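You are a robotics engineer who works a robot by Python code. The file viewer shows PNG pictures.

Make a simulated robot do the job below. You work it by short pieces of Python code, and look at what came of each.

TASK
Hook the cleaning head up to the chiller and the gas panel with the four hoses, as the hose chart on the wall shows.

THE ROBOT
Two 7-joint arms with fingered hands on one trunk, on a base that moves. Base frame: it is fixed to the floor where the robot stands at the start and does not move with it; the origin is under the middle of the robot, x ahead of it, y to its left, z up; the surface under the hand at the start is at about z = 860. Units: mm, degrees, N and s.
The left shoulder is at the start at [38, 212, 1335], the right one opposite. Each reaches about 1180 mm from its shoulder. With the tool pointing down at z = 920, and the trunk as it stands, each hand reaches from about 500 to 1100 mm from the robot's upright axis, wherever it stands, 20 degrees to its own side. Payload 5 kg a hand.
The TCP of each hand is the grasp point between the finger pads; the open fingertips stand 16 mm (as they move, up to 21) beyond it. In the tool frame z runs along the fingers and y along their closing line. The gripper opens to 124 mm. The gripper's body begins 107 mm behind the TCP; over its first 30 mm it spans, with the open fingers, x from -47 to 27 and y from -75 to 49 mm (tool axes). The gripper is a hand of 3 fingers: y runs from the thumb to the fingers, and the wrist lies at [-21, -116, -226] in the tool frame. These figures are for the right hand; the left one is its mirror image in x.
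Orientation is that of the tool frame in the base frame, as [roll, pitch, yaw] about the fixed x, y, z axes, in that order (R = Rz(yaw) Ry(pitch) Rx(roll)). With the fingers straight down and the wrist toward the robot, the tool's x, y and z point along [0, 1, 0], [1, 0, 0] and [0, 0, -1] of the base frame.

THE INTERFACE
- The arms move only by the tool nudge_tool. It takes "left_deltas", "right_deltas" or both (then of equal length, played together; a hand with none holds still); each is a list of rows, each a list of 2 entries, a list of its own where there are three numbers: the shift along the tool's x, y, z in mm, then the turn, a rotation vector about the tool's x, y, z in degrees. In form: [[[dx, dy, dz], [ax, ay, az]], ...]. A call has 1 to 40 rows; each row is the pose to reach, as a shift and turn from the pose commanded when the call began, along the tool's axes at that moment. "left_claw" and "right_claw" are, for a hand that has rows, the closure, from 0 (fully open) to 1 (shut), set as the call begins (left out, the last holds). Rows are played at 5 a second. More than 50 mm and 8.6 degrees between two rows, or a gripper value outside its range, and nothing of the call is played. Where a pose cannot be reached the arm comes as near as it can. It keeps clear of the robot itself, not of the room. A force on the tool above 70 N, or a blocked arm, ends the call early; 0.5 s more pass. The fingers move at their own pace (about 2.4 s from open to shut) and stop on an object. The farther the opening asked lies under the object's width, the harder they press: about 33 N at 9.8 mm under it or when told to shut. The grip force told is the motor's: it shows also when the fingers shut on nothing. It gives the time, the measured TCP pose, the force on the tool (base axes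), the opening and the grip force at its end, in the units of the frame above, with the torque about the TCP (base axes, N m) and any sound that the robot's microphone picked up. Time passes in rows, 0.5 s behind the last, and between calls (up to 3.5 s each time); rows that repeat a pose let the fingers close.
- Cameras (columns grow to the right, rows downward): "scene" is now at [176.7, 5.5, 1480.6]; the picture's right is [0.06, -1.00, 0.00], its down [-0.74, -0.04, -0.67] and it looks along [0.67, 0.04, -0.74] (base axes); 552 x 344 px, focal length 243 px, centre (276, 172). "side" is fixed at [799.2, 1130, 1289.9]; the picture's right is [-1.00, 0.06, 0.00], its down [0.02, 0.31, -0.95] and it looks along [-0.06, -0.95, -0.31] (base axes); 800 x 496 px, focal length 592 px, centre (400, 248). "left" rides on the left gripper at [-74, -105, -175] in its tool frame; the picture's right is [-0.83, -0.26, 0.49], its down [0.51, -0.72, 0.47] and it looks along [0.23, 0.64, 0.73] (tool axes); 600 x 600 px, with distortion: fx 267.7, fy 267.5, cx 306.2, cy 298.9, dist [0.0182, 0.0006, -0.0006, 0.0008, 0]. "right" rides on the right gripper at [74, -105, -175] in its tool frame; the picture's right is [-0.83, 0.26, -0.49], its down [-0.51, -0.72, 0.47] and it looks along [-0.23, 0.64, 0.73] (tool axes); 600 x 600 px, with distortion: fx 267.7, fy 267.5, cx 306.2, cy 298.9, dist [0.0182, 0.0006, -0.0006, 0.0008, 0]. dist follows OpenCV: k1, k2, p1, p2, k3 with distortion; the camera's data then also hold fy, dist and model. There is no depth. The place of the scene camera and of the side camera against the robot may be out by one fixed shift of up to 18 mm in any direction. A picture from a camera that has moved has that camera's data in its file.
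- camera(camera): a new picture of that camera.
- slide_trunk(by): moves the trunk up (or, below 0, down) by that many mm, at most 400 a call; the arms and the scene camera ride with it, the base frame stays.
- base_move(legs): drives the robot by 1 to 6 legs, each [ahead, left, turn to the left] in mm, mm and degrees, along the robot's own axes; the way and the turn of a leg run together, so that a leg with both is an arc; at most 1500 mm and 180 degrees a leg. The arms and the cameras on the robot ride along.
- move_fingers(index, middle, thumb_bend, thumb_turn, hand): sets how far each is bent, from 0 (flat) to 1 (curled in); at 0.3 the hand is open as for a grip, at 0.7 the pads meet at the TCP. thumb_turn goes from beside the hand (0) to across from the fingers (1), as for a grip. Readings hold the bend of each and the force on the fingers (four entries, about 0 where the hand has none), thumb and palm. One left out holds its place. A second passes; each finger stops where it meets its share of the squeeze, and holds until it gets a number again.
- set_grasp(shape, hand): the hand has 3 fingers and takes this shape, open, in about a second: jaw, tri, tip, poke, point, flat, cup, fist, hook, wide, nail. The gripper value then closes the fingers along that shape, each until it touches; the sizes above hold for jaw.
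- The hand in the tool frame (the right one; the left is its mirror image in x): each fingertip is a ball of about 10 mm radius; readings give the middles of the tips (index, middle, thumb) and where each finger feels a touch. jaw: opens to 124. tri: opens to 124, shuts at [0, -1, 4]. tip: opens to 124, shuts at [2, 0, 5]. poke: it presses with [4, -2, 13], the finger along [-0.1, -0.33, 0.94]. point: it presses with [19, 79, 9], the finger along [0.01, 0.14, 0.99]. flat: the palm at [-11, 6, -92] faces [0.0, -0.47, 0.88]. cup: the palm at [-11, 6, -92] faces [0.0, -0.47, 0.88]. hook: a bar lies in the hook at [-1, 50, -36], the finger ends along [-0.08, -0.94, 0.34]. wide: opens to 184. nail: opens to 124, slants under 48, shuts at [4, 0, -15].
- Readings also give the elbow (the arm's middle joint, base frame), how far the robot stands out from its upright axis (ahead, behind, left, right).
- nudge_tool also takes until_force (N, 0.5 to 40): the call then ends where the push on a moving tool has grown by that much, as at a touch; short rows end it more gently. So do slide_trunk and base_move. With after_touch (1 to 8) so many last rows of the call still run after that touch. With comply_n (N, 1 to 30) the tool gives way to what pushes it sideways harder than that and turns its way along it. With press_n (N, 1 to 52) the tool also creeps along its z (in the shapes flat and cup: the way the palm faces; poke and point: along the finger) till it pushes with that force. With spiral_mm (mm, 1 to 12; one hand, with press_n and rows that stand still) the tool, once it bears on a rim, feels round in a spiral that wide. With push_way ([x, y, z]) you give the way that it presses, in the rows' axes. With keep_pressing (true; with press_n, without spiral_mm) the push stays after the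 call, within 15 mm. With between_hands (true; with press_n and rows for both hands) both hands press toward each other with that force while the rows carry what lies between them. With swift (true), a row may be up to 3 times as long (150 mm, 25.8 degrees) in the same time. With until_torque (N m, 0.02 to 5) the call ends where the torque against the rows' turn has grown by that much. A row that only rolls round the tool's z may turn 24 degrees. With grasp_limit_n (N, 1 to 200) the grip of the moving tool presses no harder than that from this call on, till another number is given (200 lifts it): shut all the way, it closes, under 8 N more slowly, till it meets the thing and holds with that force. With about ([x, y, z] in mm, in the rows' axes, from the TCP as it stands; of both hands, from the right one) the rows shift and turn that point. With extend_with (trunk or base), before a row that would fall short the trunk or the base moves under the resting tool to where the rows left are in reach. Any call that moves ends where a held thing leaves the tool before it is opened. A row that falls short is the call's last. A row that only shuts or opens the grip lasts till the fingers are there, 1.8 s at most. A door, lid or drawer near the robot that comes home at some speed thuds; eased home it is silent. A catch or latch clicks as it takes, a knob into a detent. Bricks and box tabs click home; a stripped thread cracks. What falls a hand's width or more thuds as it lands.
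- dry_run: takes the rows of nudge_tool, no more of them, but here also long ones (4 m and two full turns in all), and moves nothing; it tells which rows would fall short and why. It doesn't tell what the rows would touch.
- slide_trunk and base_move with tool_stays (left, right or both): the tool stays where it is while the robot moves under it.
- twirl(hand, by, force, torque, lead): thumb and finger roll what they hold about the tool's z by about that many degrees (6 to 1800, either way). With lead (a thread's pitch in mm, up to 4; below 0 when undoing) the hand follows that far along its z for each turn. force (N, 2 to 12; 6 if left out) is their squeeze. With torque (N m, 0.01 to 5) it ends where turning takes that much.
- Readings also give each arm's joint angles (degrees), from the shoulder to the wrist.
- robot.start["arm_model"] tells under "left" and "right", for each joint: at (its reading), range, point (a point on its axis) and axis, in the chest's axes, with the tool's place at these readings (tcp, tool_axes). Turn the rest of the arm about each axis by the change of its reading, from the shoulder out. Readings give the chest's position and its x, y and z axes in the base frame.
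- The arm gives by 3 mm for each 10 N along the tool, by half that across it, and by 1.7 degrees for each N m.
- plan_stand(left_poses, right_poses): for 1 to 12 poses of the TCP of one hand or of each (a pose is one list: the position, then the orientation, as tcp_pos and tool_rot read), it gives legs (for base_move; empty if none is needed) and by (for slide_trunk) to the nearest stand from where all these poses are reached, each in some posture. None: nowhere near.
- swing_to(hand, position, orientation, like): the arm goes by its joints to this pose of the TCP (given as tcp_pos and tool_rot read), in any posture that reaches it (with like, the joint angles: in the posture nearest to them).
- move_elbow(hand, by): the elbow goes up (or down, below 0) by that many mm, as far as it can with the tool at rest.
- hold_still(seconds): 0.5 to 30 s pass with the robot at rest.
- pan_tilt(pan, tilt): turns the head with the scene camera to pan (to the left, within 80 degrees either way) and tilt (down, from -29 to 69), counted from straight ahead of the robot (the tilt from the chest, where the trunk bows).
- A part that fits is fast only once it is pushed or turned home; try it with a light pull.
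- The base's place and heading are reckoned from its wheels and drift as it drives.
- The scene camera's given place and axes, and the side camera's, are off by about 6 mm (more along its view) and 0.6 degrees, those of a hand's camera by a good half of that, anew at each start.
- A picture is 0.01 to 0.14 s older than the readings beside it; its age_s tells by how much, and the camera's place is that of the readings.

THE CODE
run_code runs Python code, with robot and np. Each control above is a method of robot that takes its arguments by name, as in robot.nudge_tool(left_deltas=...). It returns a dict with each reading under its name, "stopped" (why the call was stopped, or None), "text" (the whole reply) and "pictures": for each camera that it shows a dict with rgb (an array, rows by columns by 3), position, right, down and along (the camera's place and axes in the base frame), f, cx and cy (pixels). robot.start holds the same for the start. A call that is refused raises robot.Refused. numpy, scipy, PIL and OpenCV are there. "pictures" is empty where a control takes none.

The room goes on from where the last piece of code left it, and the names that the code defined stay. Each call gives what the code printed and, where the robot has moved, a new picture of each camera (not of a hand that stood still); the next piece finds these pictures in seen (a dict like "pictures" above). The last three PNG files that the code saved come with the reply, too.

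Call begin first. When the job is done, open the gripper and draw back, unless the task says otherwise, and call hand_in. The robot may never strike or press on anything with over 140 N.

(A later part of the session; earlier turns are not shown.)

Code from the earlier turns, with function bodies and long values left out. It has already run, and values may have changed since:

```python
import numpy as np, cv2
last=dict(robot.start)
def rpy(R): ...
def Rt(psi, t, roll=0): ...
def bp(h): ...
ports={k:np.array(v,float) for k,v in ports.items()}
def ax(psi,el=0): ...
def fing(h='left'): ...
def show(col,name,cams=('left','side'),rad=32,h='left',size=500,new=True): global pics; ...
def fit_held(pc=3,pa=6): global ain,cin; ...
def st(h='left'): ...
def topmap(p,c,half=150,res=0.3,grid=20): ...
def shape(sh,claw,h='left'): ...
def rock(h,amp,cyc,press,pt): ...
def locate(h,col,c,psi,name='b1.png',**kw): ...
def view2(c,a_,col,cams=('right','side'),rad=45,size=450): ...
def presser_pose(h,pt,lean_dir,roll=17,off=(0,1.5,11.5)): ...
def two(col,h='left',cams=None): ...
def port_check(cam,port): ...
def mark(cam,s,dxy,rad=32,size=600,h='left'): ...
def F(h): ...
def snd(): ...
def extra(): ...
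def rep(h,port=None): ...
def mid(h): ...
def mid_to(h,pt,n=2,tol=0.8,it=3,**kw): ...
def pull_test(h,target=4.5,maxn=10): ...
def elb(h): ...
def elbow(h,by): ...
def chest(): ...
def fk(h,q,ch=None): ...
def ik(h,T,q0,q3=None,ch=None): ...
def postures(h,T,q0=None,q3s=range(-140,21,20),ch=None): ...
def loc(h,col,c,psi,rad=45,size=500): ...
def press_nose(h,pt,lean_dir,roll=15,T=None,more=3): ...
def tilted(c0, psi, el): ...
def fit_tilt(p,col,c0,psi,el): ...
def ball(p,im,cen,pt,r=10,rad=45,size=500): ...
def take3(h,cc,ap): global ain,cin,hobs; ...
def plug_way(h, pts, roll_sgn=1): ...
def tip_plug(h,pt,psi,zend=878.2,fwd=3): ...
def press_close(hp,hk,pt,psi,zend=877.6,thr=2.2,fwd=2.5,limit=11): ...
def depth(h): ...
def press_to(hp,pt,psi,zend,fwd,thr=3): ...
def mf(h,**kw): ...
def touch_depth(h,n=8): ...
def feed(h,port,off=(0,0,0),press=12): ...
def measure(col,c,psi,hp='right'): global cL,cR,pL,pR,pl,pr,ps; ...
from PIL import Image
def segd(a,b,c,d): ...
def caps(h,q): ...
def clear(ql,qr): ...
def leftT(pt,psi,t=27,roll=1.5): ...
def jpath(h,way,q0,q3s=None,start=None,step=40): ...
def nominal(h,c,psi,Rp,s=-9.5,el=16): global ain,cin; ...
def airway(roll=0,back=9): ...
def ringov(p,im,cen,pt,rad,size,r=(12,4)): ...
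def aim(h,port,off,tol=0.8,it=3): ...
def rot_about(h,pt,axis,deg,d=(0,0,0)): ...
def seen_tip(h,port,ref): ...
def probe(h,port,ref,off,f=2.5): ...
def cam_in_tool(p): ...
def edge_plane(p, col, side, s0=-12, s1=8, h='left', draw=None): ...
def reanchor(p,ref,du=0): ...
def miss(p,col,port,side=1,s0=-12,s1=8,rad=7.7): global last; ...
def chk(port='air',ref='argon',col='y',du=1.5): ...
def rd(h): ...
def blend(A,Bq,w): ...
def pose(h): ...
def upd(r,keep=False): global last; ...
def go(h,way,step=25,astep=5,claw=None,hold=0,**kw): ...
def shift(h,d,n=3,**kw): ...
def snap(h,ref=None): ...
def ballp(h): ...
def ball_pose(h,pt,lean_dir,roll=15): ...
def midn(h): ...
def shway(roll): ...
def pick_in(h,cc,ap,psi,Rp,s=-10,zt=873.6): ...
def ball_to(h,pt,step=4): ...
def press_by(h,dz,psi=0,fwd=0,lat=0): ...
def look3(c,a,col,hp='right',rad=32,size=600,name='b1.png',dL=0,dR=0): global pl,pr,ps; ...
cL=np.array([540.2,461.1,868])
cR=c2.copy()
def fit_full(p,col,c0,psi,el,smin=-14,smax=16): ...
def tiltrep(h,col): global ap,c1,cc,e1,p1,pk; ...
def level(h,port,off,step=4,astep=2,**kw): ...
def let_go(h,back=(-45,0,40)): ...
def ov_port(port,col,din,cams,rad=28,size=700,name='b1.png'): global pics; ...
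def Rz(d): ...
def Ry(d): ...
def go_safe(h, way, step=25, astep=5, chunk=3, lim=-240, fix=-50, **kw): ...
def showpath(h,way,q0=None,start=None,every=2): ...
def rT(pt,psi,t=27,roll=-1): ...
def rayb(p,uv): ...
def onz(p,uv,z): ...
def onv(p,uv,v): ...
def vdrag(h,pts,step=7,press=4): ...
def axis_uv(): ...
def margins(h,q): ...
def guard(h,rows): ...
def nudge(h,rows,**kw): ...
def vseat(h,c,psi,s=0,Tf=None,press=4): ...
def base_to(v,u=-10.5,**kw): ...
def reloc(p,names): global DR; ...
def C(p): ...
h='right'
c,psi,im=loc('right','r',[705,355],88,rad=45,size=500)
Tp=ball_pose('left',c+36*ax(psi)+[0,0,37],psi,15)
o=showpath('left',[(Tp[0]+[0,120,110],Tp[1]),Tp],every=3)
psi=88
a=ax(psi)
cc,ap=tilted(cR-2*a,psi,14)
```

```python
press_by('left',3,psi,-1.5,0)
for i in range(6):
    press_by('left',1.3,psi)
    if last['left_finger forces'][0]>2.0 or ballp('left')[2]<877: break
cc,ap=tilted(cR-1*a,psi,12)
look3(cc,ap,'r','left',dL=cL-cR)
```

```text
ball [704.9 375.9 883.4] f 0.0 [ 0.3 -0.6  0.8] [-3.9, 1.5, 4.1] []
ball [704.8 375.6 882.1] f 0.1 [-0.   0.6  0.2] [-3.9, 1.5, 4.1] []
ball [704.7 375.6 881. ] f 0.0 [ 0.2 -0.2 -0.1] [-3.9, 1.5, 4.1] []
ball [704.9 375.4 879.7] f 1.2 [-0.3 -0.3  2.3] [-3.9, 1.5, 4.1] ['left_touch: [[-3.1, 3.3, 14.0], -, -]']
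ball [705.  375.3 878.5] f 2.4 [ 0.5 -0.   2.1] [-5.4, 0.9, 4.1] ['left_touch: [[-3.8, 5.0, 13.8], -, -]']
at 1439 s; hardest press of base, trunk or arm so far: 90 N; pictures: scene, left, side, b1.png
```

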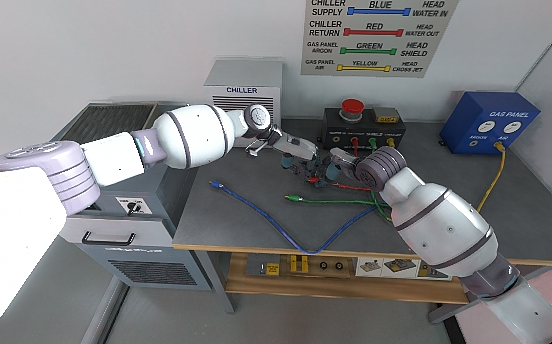

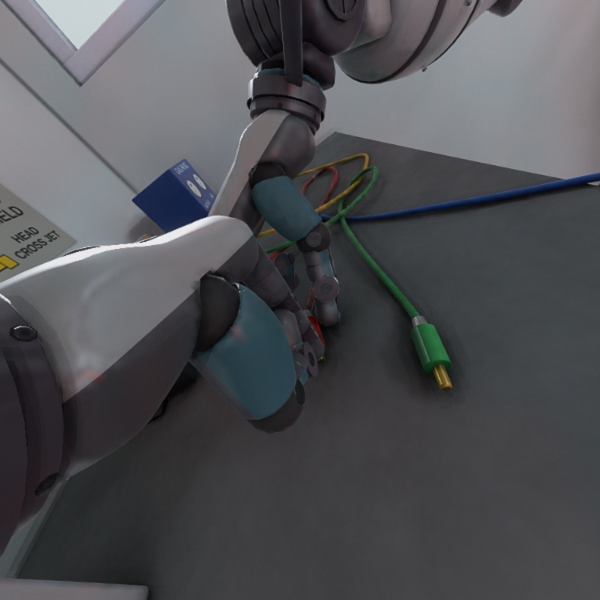

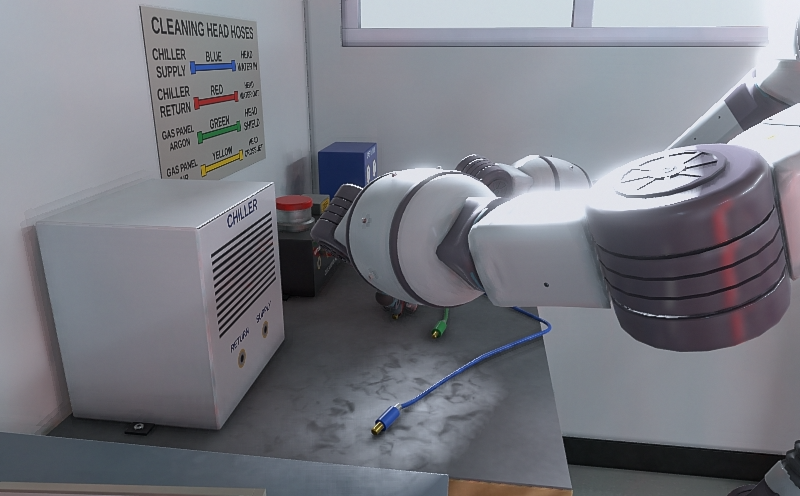

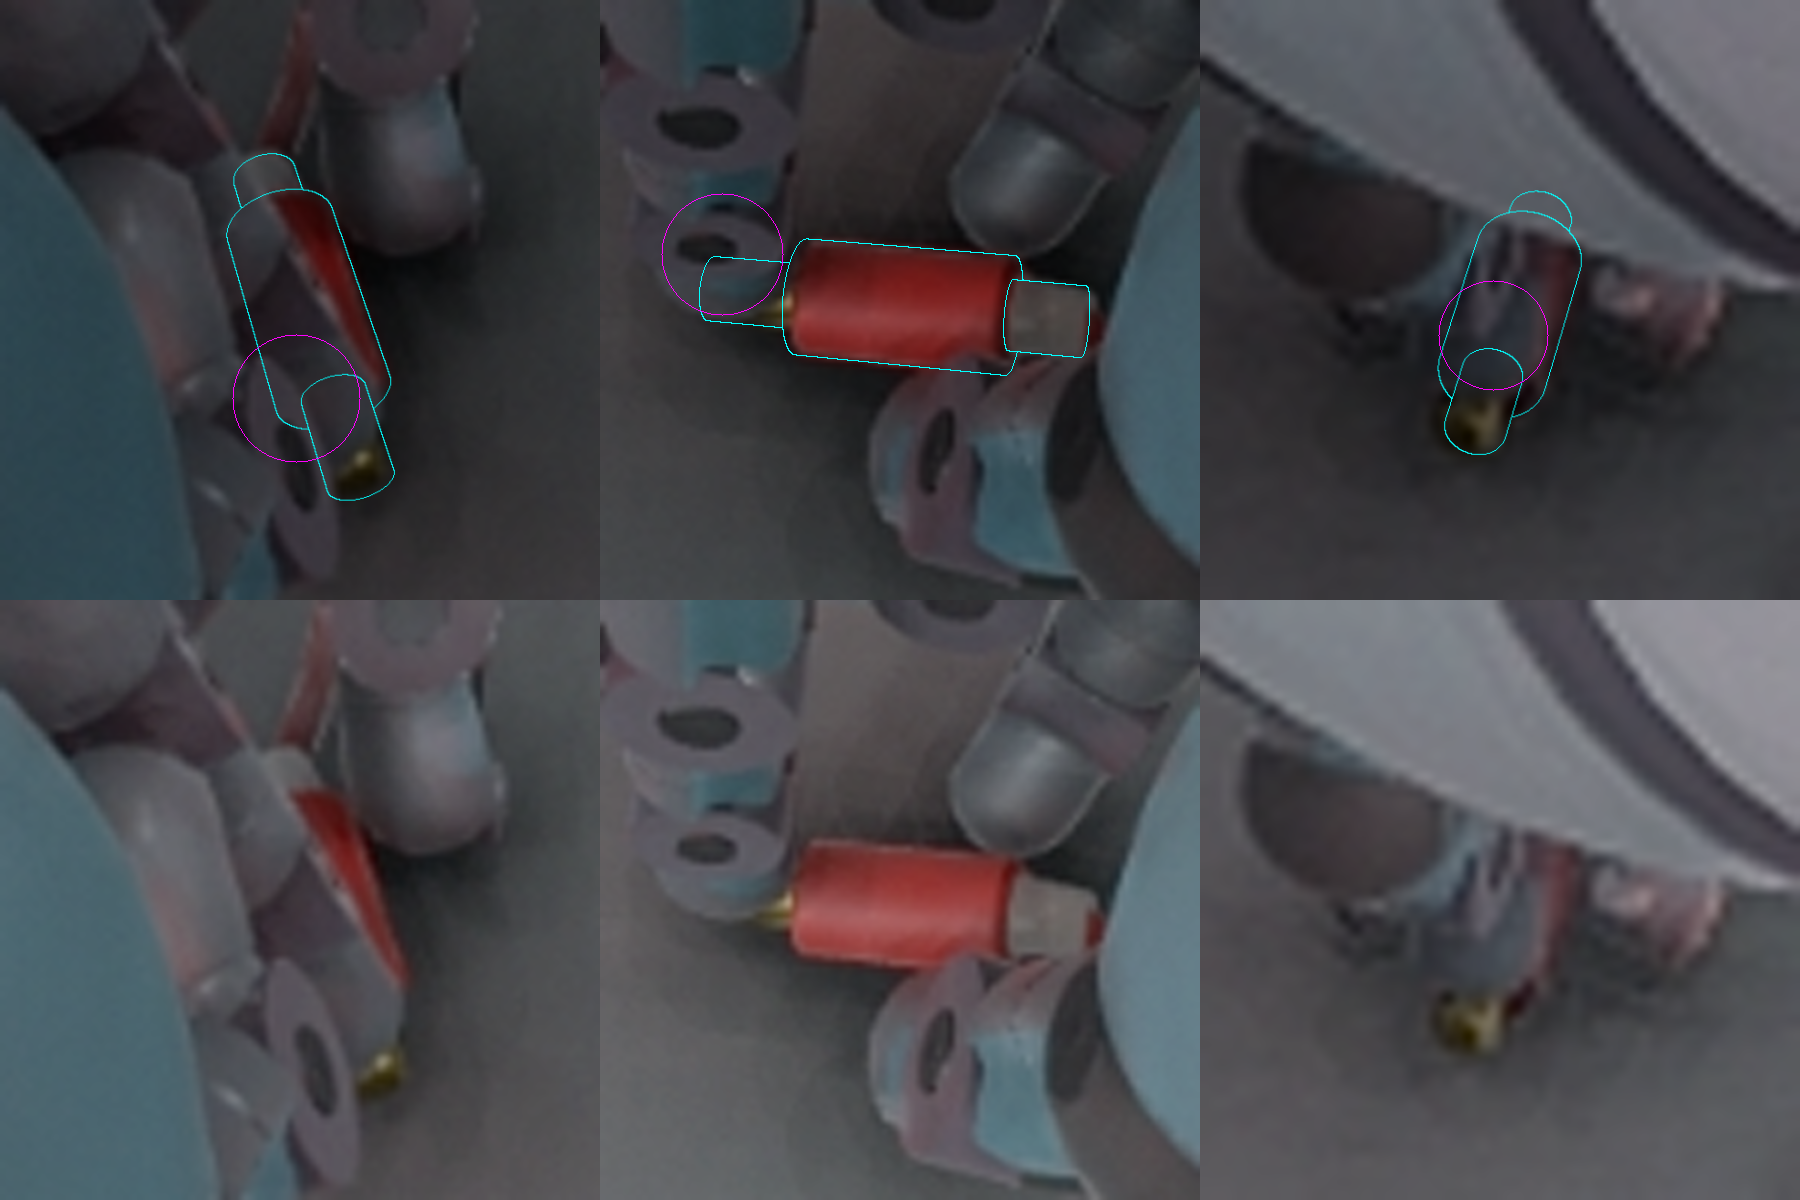

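```python
shift('right',[0,0,0],claw=1.0,grasp_limit_n=14,n=2);fing('right')
cc,ap=tilted(cR-1*a,psi,13.5);take3('right',cc,ap);depth('right');print(F('right'),F('left'))
look3(cc,ap,'r','left',dL=cL-cR,size=500)
```

```text
tips [[3.0, 16.7, 5.3], [-11.6, -5.1, -69.1], [0.3, -15.6, 3.5]] ff [4.7, 0.0, 0.1, 0.1, 4.3, 0.0] w 13.4 gf 6.1 ['right_touch: [[2.1, 7.5, 4.0], -, [1.2, -7.4, 3.9]]']
cin [10.6 -0.8 12.4] [0.756, -0.083, 0.649]
pinch at s=-12.1, axis outward of tip centres by 0.2
[-0.  -1.4  0.6] [-1.1 -0.4  1.4]
at 1441 s; hardest press of base, trunk or arm so far: 90 N; pictures: scene, right, side, b1.png
```

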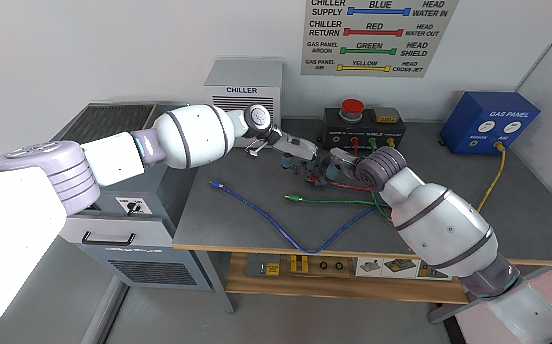

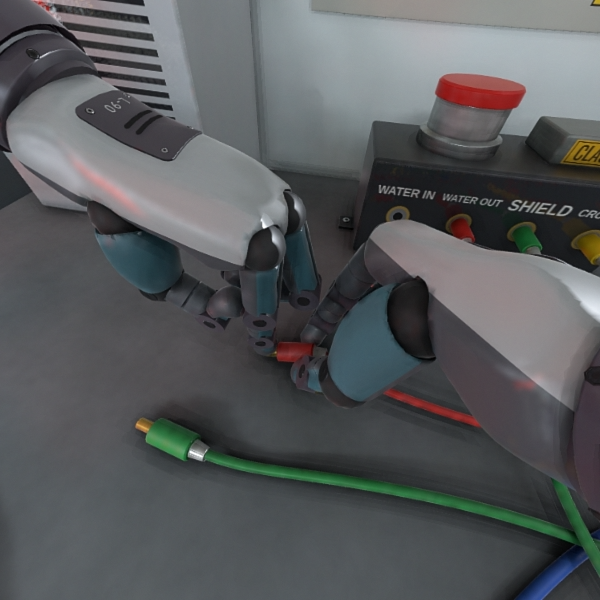

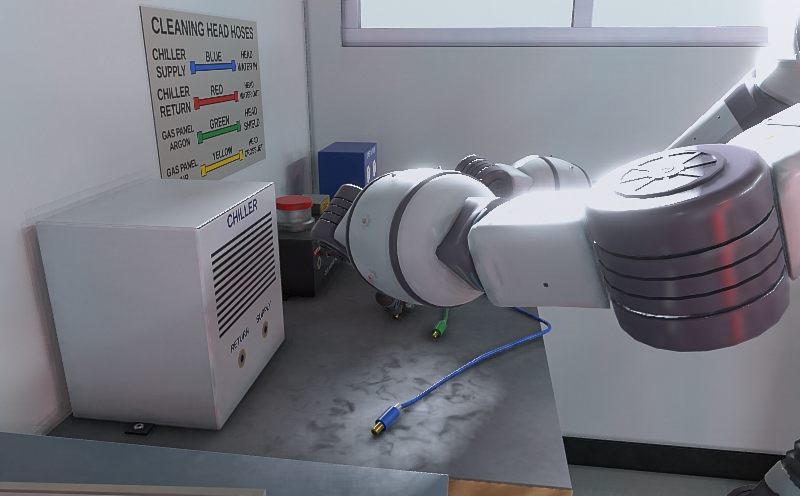

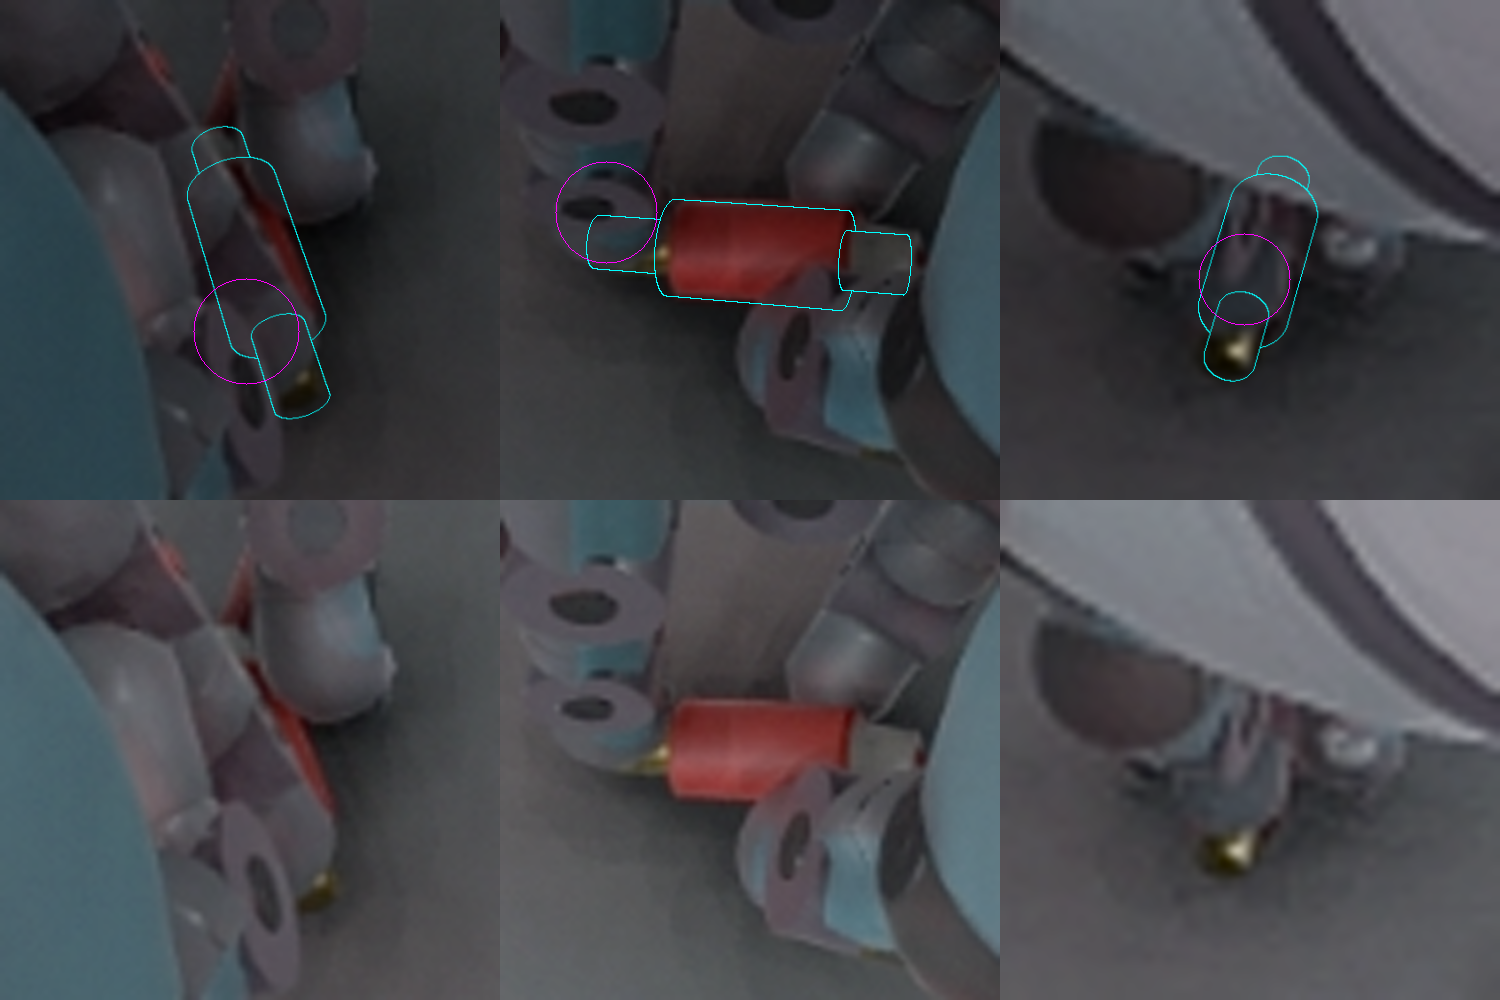

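```python
shift('right',[0,0,0],claw=1.0,grasp_limit_n=14,n=4);fing('right')
cc,ap=tilted(cR-2.7*a,psi,14);take3('right',cc,ap)
shift('left',8*a+[0,0,25],n=0,step=8);shift('left',[0,80,50],n=0,step=30)
fing('right')
shift('right',[0,0,12],n=1,step=4);fing('right')
show('r','b1.png',('right','left','side'),32,'right',550)
```

```text
tips [[3.0, 16.7, 5.3], [-12.2, -4.7, -69.2], [0.3, -15.6, 3.5]] ff [4.7, 0.0, 0.1, 0.1, 4.3, 0.0] w 13.4 gf 6.6 ['right_touch: [[2.2, 8.2, 4.8], -, [0.6, -7.1, 4.6]]']
cin [ 9.2 -0.6 11.7] [0.75, -0.083, 0.656]
tips [[3.0, 14.1, 5.9], [-11.9, -2.9, -71.6], [0.8, -15.3, 3.6]] ff [5.0, 0.1, 0.0, 0.0, 5.1, 0.0] w 12.0 gf 6.5 ['right_touch: [[2.7, 8.6, 4.8], -, [1.2, -8.0, 3.9]]']
tips [[3.0, 14.1, 5.9], [-11.9, -2.9, -71.6], [0.8, -15.3, 3.6]] ff [5.0, 0.0, 0.1, 0.1, 4.9, 0.0] w 12.0 gf 6.0 ['right_touch: [[3.0, 8.3, 5.3], -, [0.9, -8.2, 3.8]]']
{'right': (245, 302, 345, 402), 'left': (288, 282, 354, 348), 'side': (372, 273, 424, 325)}
at 1446 s; hardest press of base, trunk or arm so far: 90 N; pictures: scene, right, left, side, b1.png
```

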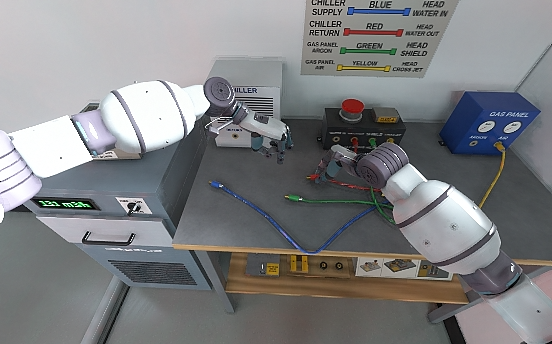

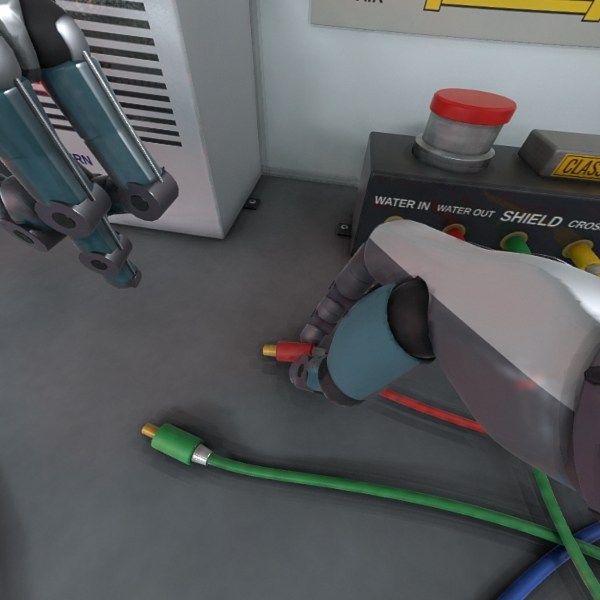

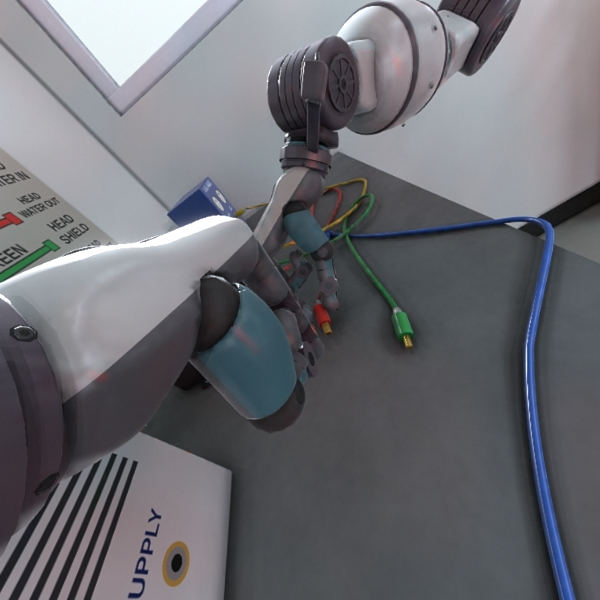

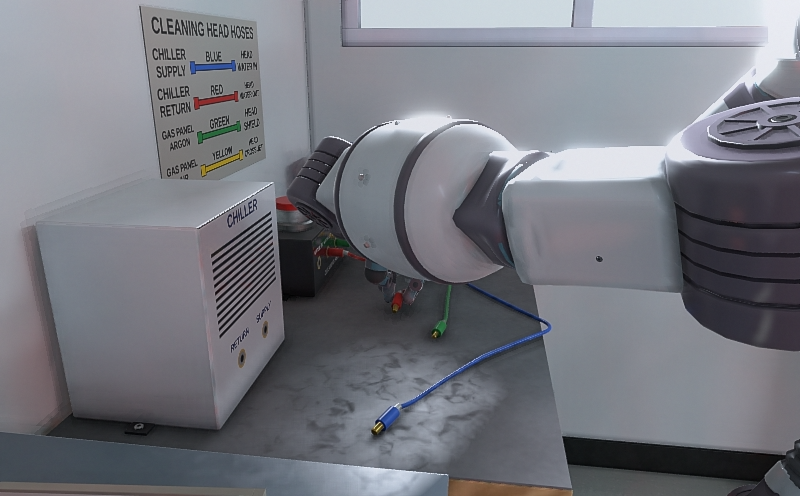

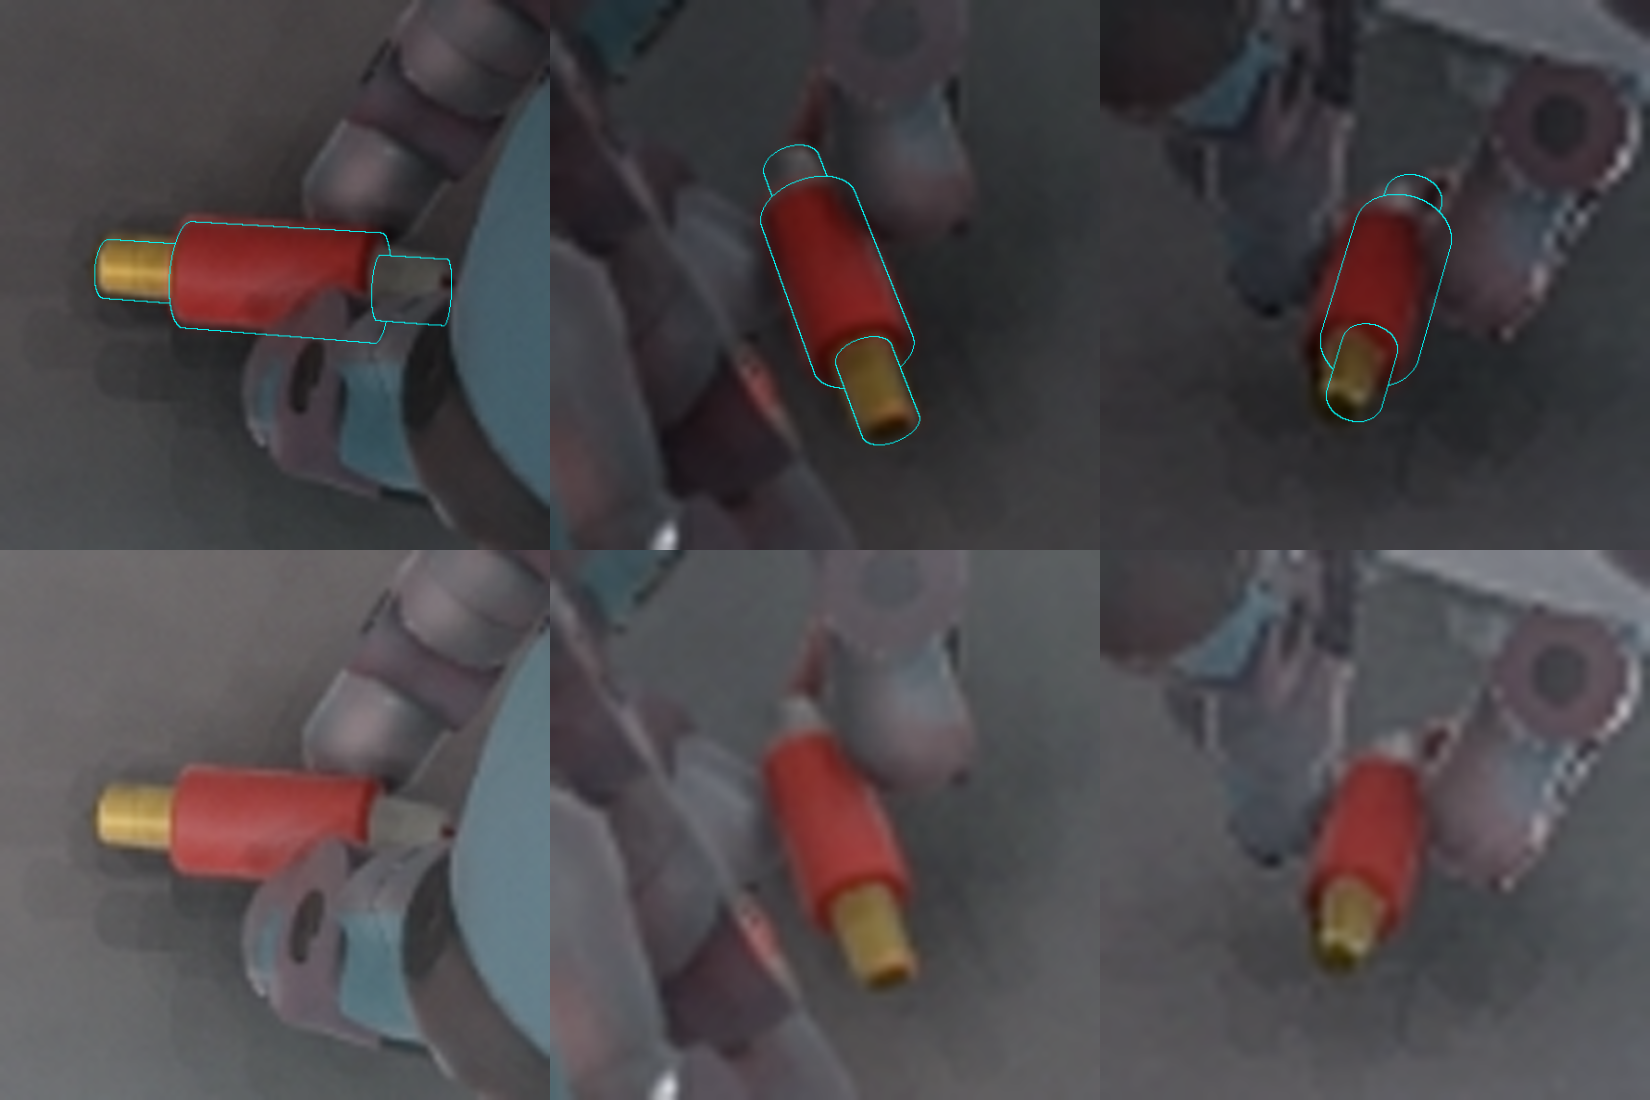

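```python
hobs=[]
for cam,s,d in [('right',28.5,(2,-2)),('right',15,(2,-5)),('right',-15,(-4,-6)),('left',28.5,(0,-4)),('left',-15,(0,0))]:
    mark(cam,s,d,size=550,h='right')
fit_held(2,3);depth('right')
shift('right',[0,0,0],claw=1.0,grasp_limit_n=16,n=3);fing('right')
pL_,RL_=bp('left')
o=showpath('left',[(np.array([620,700,1060.]),RL_),(np.array([400,900,1060.]),Rz(20)@RL_)],every=3)
print('right, relative to a base 190 further left')
sh=np.array([0,190.,0])
way=plug_way('right',[(np.array([720,560,905.])-sh,70,-5,5),(np.array([790,625,914.])-sh,25,0,15),(ports['ret']+[-15,0,0]-sh,0,0,20),(ports['ret']+[20,0,0]-sh,0,0,20)],1)
o2=showpath('right',way,every=3);print([margins('right',x[0]) for x in o2[::4]])
```

```text
change [ 0.5  0.3 -0.5  1.  -0. ] res [-0.3 -0.1 -0.4  0.3  0.6  0.2 -0.3  0.5 -0.5 -0.3] cin [ 9.7 -0.3 11.2] ain [0.739, -0.082, 0.669]
pinch at s=-10.0, axis outward of tip centres by -0.5
tips [[3.0, 14.1, 5.9], [-11.9, -2.9, -71.6], [0.8, -15.3, 3.6]] ff [6.5, 0.0, 0.1, 0.0, 6.4, 0.0] w 13.7 gf 7.3 ['right_touch: [[2.3, 8.1, 3.9], -, [1.0, -8.3, 3.5]]']
[85, 43, -80, 88, 121, -55, -65] 0.0 tcp [695. 500. 971.] elb [ 384.  950. 1207.] wr [ 723.  668. 1159.]
[86, 55, -77, 95, 125, -59, -67] 0.0 tcp [ 658.  600. 1015.] elb [ 322. 1020. 1236.] wr [ 685.  769. 1204.]
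[87, 66, -74, 98, 130, -66, -72] 0.0 tcp [ 620.  700. 1060.] elb [ 253. 1070. 1266.] wr [ 648.  869. 1248.]
[83, 81, -75, 108, 133, -60, -73] 0.0 tcp [ 538.  775. 1060.] elb [ 138. 1117. 1301.] wr [ 543.  946. 1248.]
[81, 97, -78, 115, 140, -57, -80] 0.0 tcp [ 455.  850. 1060.] elb [  21. 1130. 1350.] wr [ 438. 1020. 1248.]
[81, 106, -81, 117, 144, -56, -86] 0.0 tcp [ 400.  900. 1060.] elb [ -51. 1121. 1382.] wr [ 368. 1068. 1248.]
right, relative to a base 190 further left
[40, 34, -33, 109, 28, -64, 65] 0.0 tcp [705. 333. 896.] elb [219. -26. 974.] wr [ 565.  229. 1081.]
[36, 26, -29, 112, 15, -72, 84] 0.0 tcp [712. 345. 911.] elb [204.  29. 935.] wr [ 546.  266. 1087.]
[37, 13, -29, 109, -5, -84, 103] 0.0 tcp [735. 388. 914.] elb [223. 135. 906.] wr [ 555.  362. 1091.]
[40, 1, -30, 100, -20, -94, 119] 0.0 tcp [765. 424. 916.] elb [252. 232. 910.] wr [ 589.  450. 1098.]
[46, -8, -28, 86, -29, -99, 134] 0.0 tcp [807. 443. 916.] elb [293. 306. 942.] wr [ 650.  512. 1104.]
[50, -8, -26, 80, -28, -96, 135] 0.0 tcp [842. 443. 916.] elb [317. 311. 960.] wr [ 685.  512. 1104.]
[{'hip': 316, 'wall': 279, 'bench': 72}, {'hip': 241, 'wall': 368, 'bench': 58}, {'hip': 147, 'wall': 511, 'bench': 42}, {'hip': 135, 'wall': 611, 'bench': 35}]
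at 1447 s; hardest press of base, trunk or arm so far: 90 N; pictures: scene, side
```

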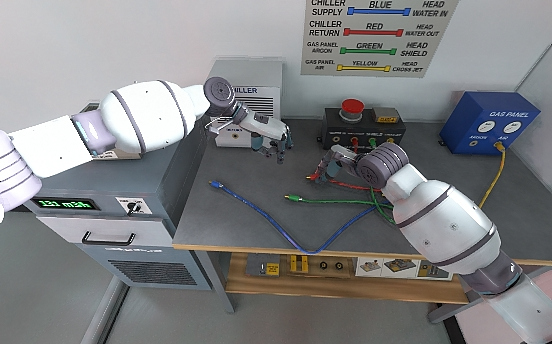

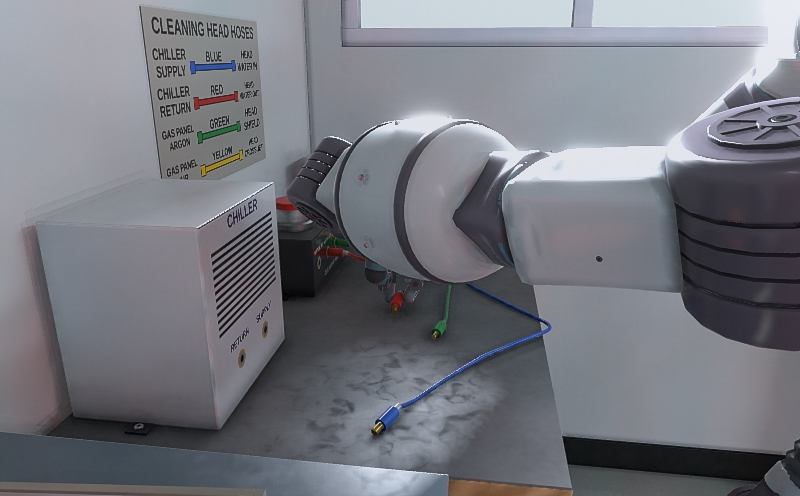

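```python
go('left',[(np.array([620,700,1060.]),RL_),(np.array([420,880,1060.]),Rz(20)@RL_)],step=35);st('left')
go('right',plug_way('right',[(np.array([715,400,893.]),82,-10,3),(np.array([730,520,895.]),75,-8,4)],1),step=10,astep=3);st('right');fing('right')
ps=snap('scene')
Image.fromarray(topmap(ps,np.array([650,250,864.]),half=400,res=0.7,grid=50)).save('b2.png')
show('r','b1.png',('right','side'),32,'right',500)
```

```text
left uvz [ 421.7  880.1 1057.1] F [-0.2  1.1 -0.6] w 0.0 gf 0.1 elb [ -26. 1126. 1371.] j [80, 103, -80, 117, 143, -54, -83] t 1450.8
right uvz [718.  480.8 903.9] F [ 0.   0.  -0.8] w 11.0 gf 7.1 elb [262. 100. 936.] j [44, 18, -38, 105, 13, -72, 76] t 1454.4
tips [[1.3, 16.1, 5.5], [-11.9, -2.9, -71.6], [0.4, -15.0, 3.5]] ff [6.3, 0.0, 0.0, 0.1, 6.2, 0.0] w 11.0 gf 7.1 ['right_touch: [[1.2, 9.2, 5.0], -, [1.3, -6.9, 4.0]]']
{'right': (245, 301, 345, 401), 'side': (343, 297, 403, 357)}
at 1454 s; hardest press of base, trunk or arm so far: 90 N; pictures: scene, right, left, side, b2.png, b1.png
```

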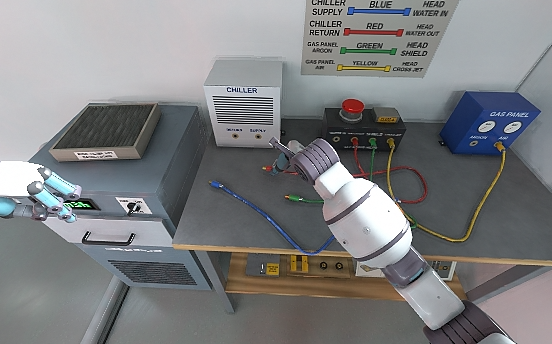

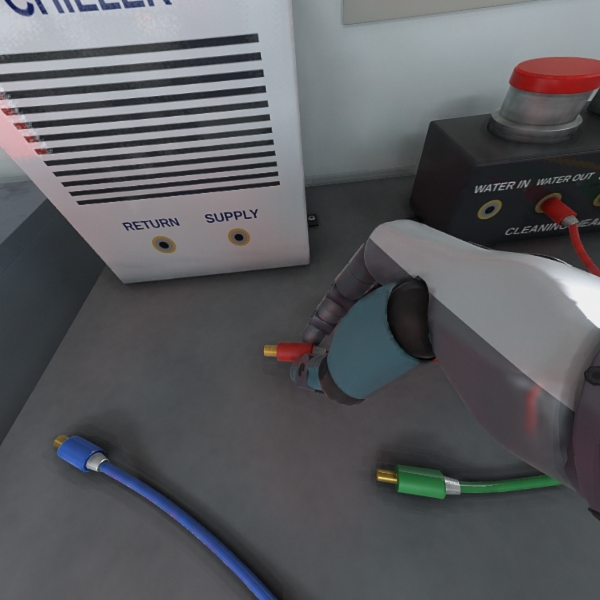

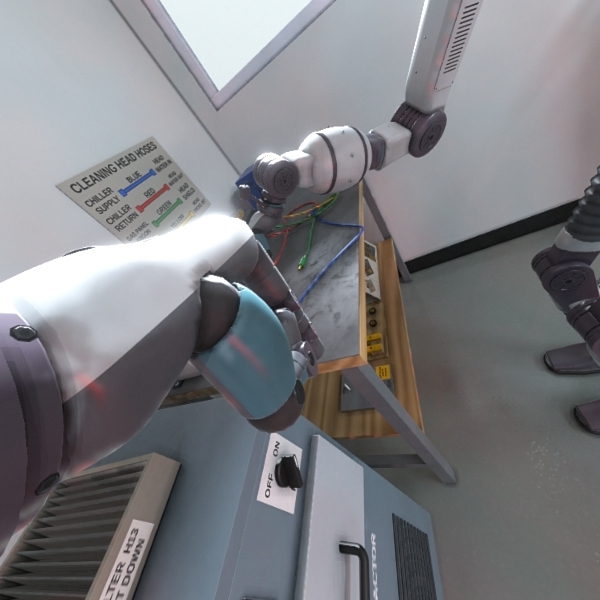

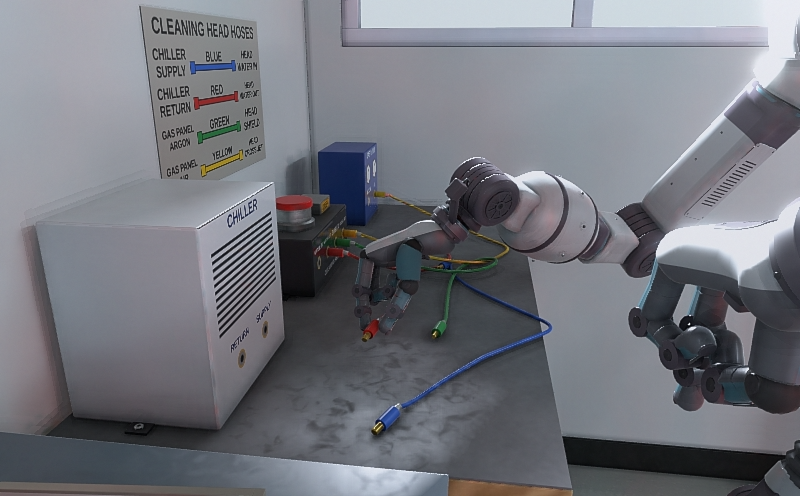

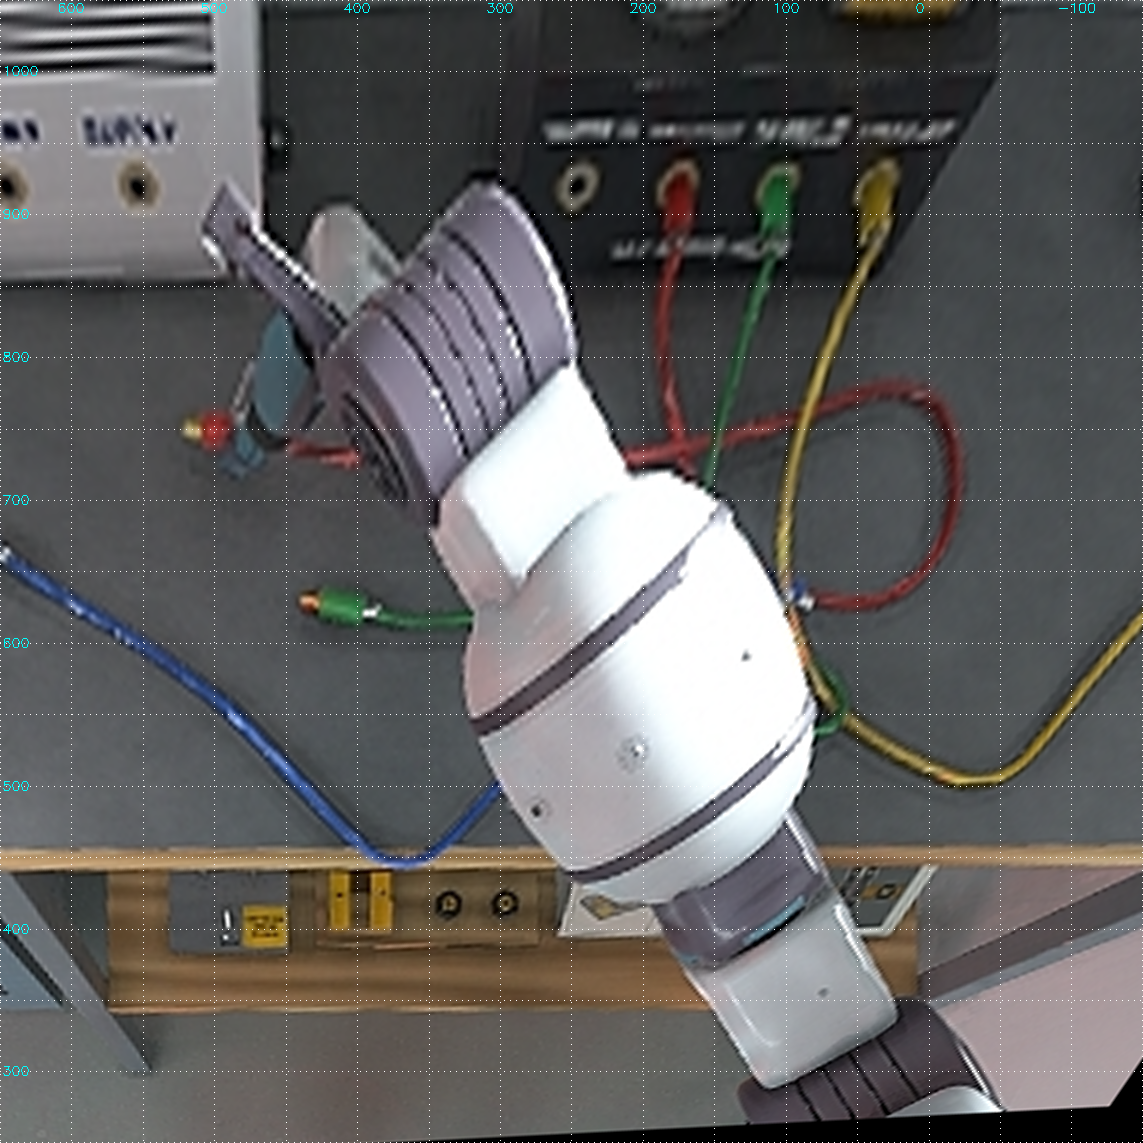

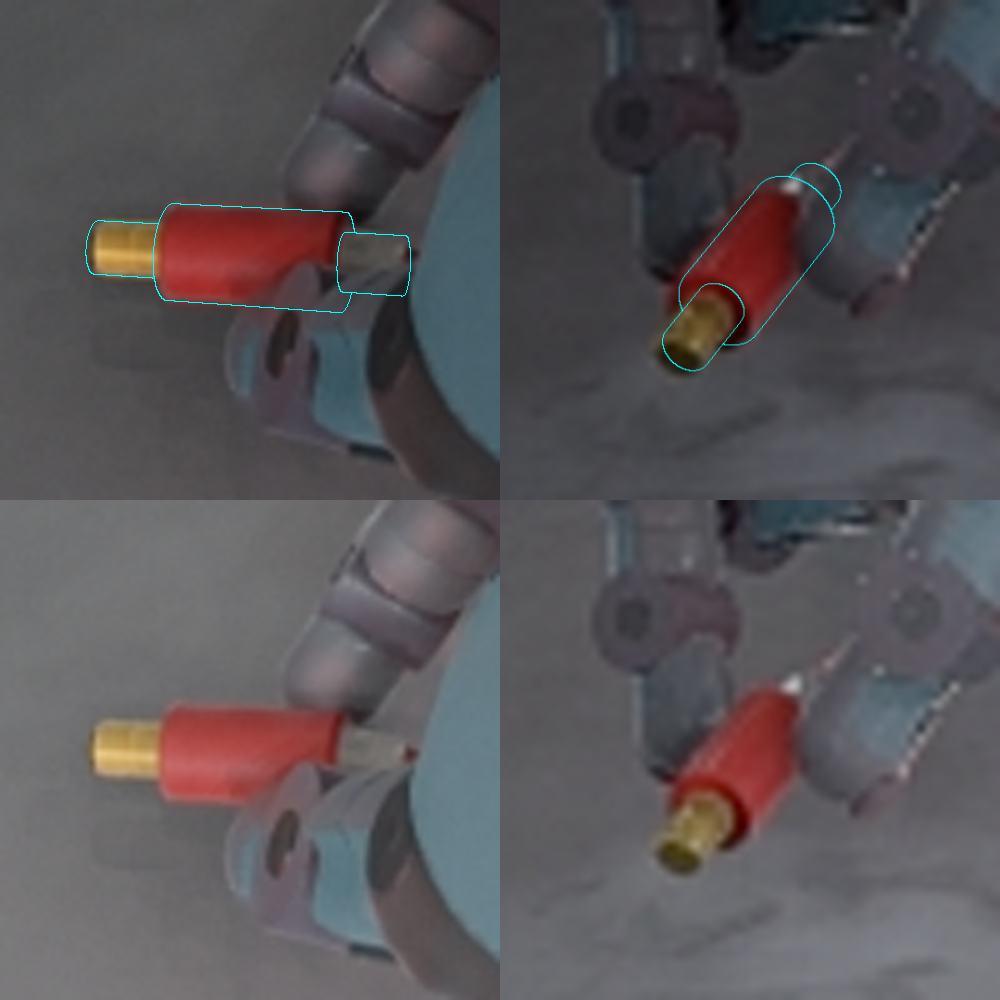

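```python
base_to(635,u=-12,tool_stays='right');fing('right')
pr=snap('right');reloc(pr,('sup','ret','win'))
show('r','b1.png',('right','side'),32,'right',500)
```

```text
leg [ -0. 191.   0.] None [ -6.1 627.9] [116.0, 617.1, -11.8] ['hardest press of base, trunk or arm so far: 90 N']
left uvz [ 423.2 1066.  1056. ] F [ 0.4 -0.4 -0.1] w 0.0 gf 0.1 elb [ -25. 1314. 1372.] j [80, 103, -80, 117, 143, -54, -83] t 1458.6
right uvz [718.  475.7 904.3] F [-0.2 -1.  -0.1] w 11.0 gf 7.3 elb [204. 150. 972.] j [38, 35, -28, 109, 30, -64, 69] t 1458.6
tips [[1.3, 16.1, 5.5], [-11.9, -2.9, -71.6], [1.4, -15.7, 3.8]] ff [6.1, 0.0, 0.0, 0.1, 5.9, 0.0] w 11.0 gf 7.3 ['right_touch: [[2.4, 7.9, 4.9], -, [0.7, -6.9, 4.7]]']
sup [ 0.9 -8.1  0. ] 0.96
ret [ 1.1 -7.9  0. ] 0.96
win [ 0.6 -9.1  0. ] 0.95
{'right': (245, 301, 345, 401), 'side': (343, 296, 403, 356)}
at 1459 s; hardest press of base, trunk or arm so far: 90 N; pictures: scene, right, left, side, b1.png
```

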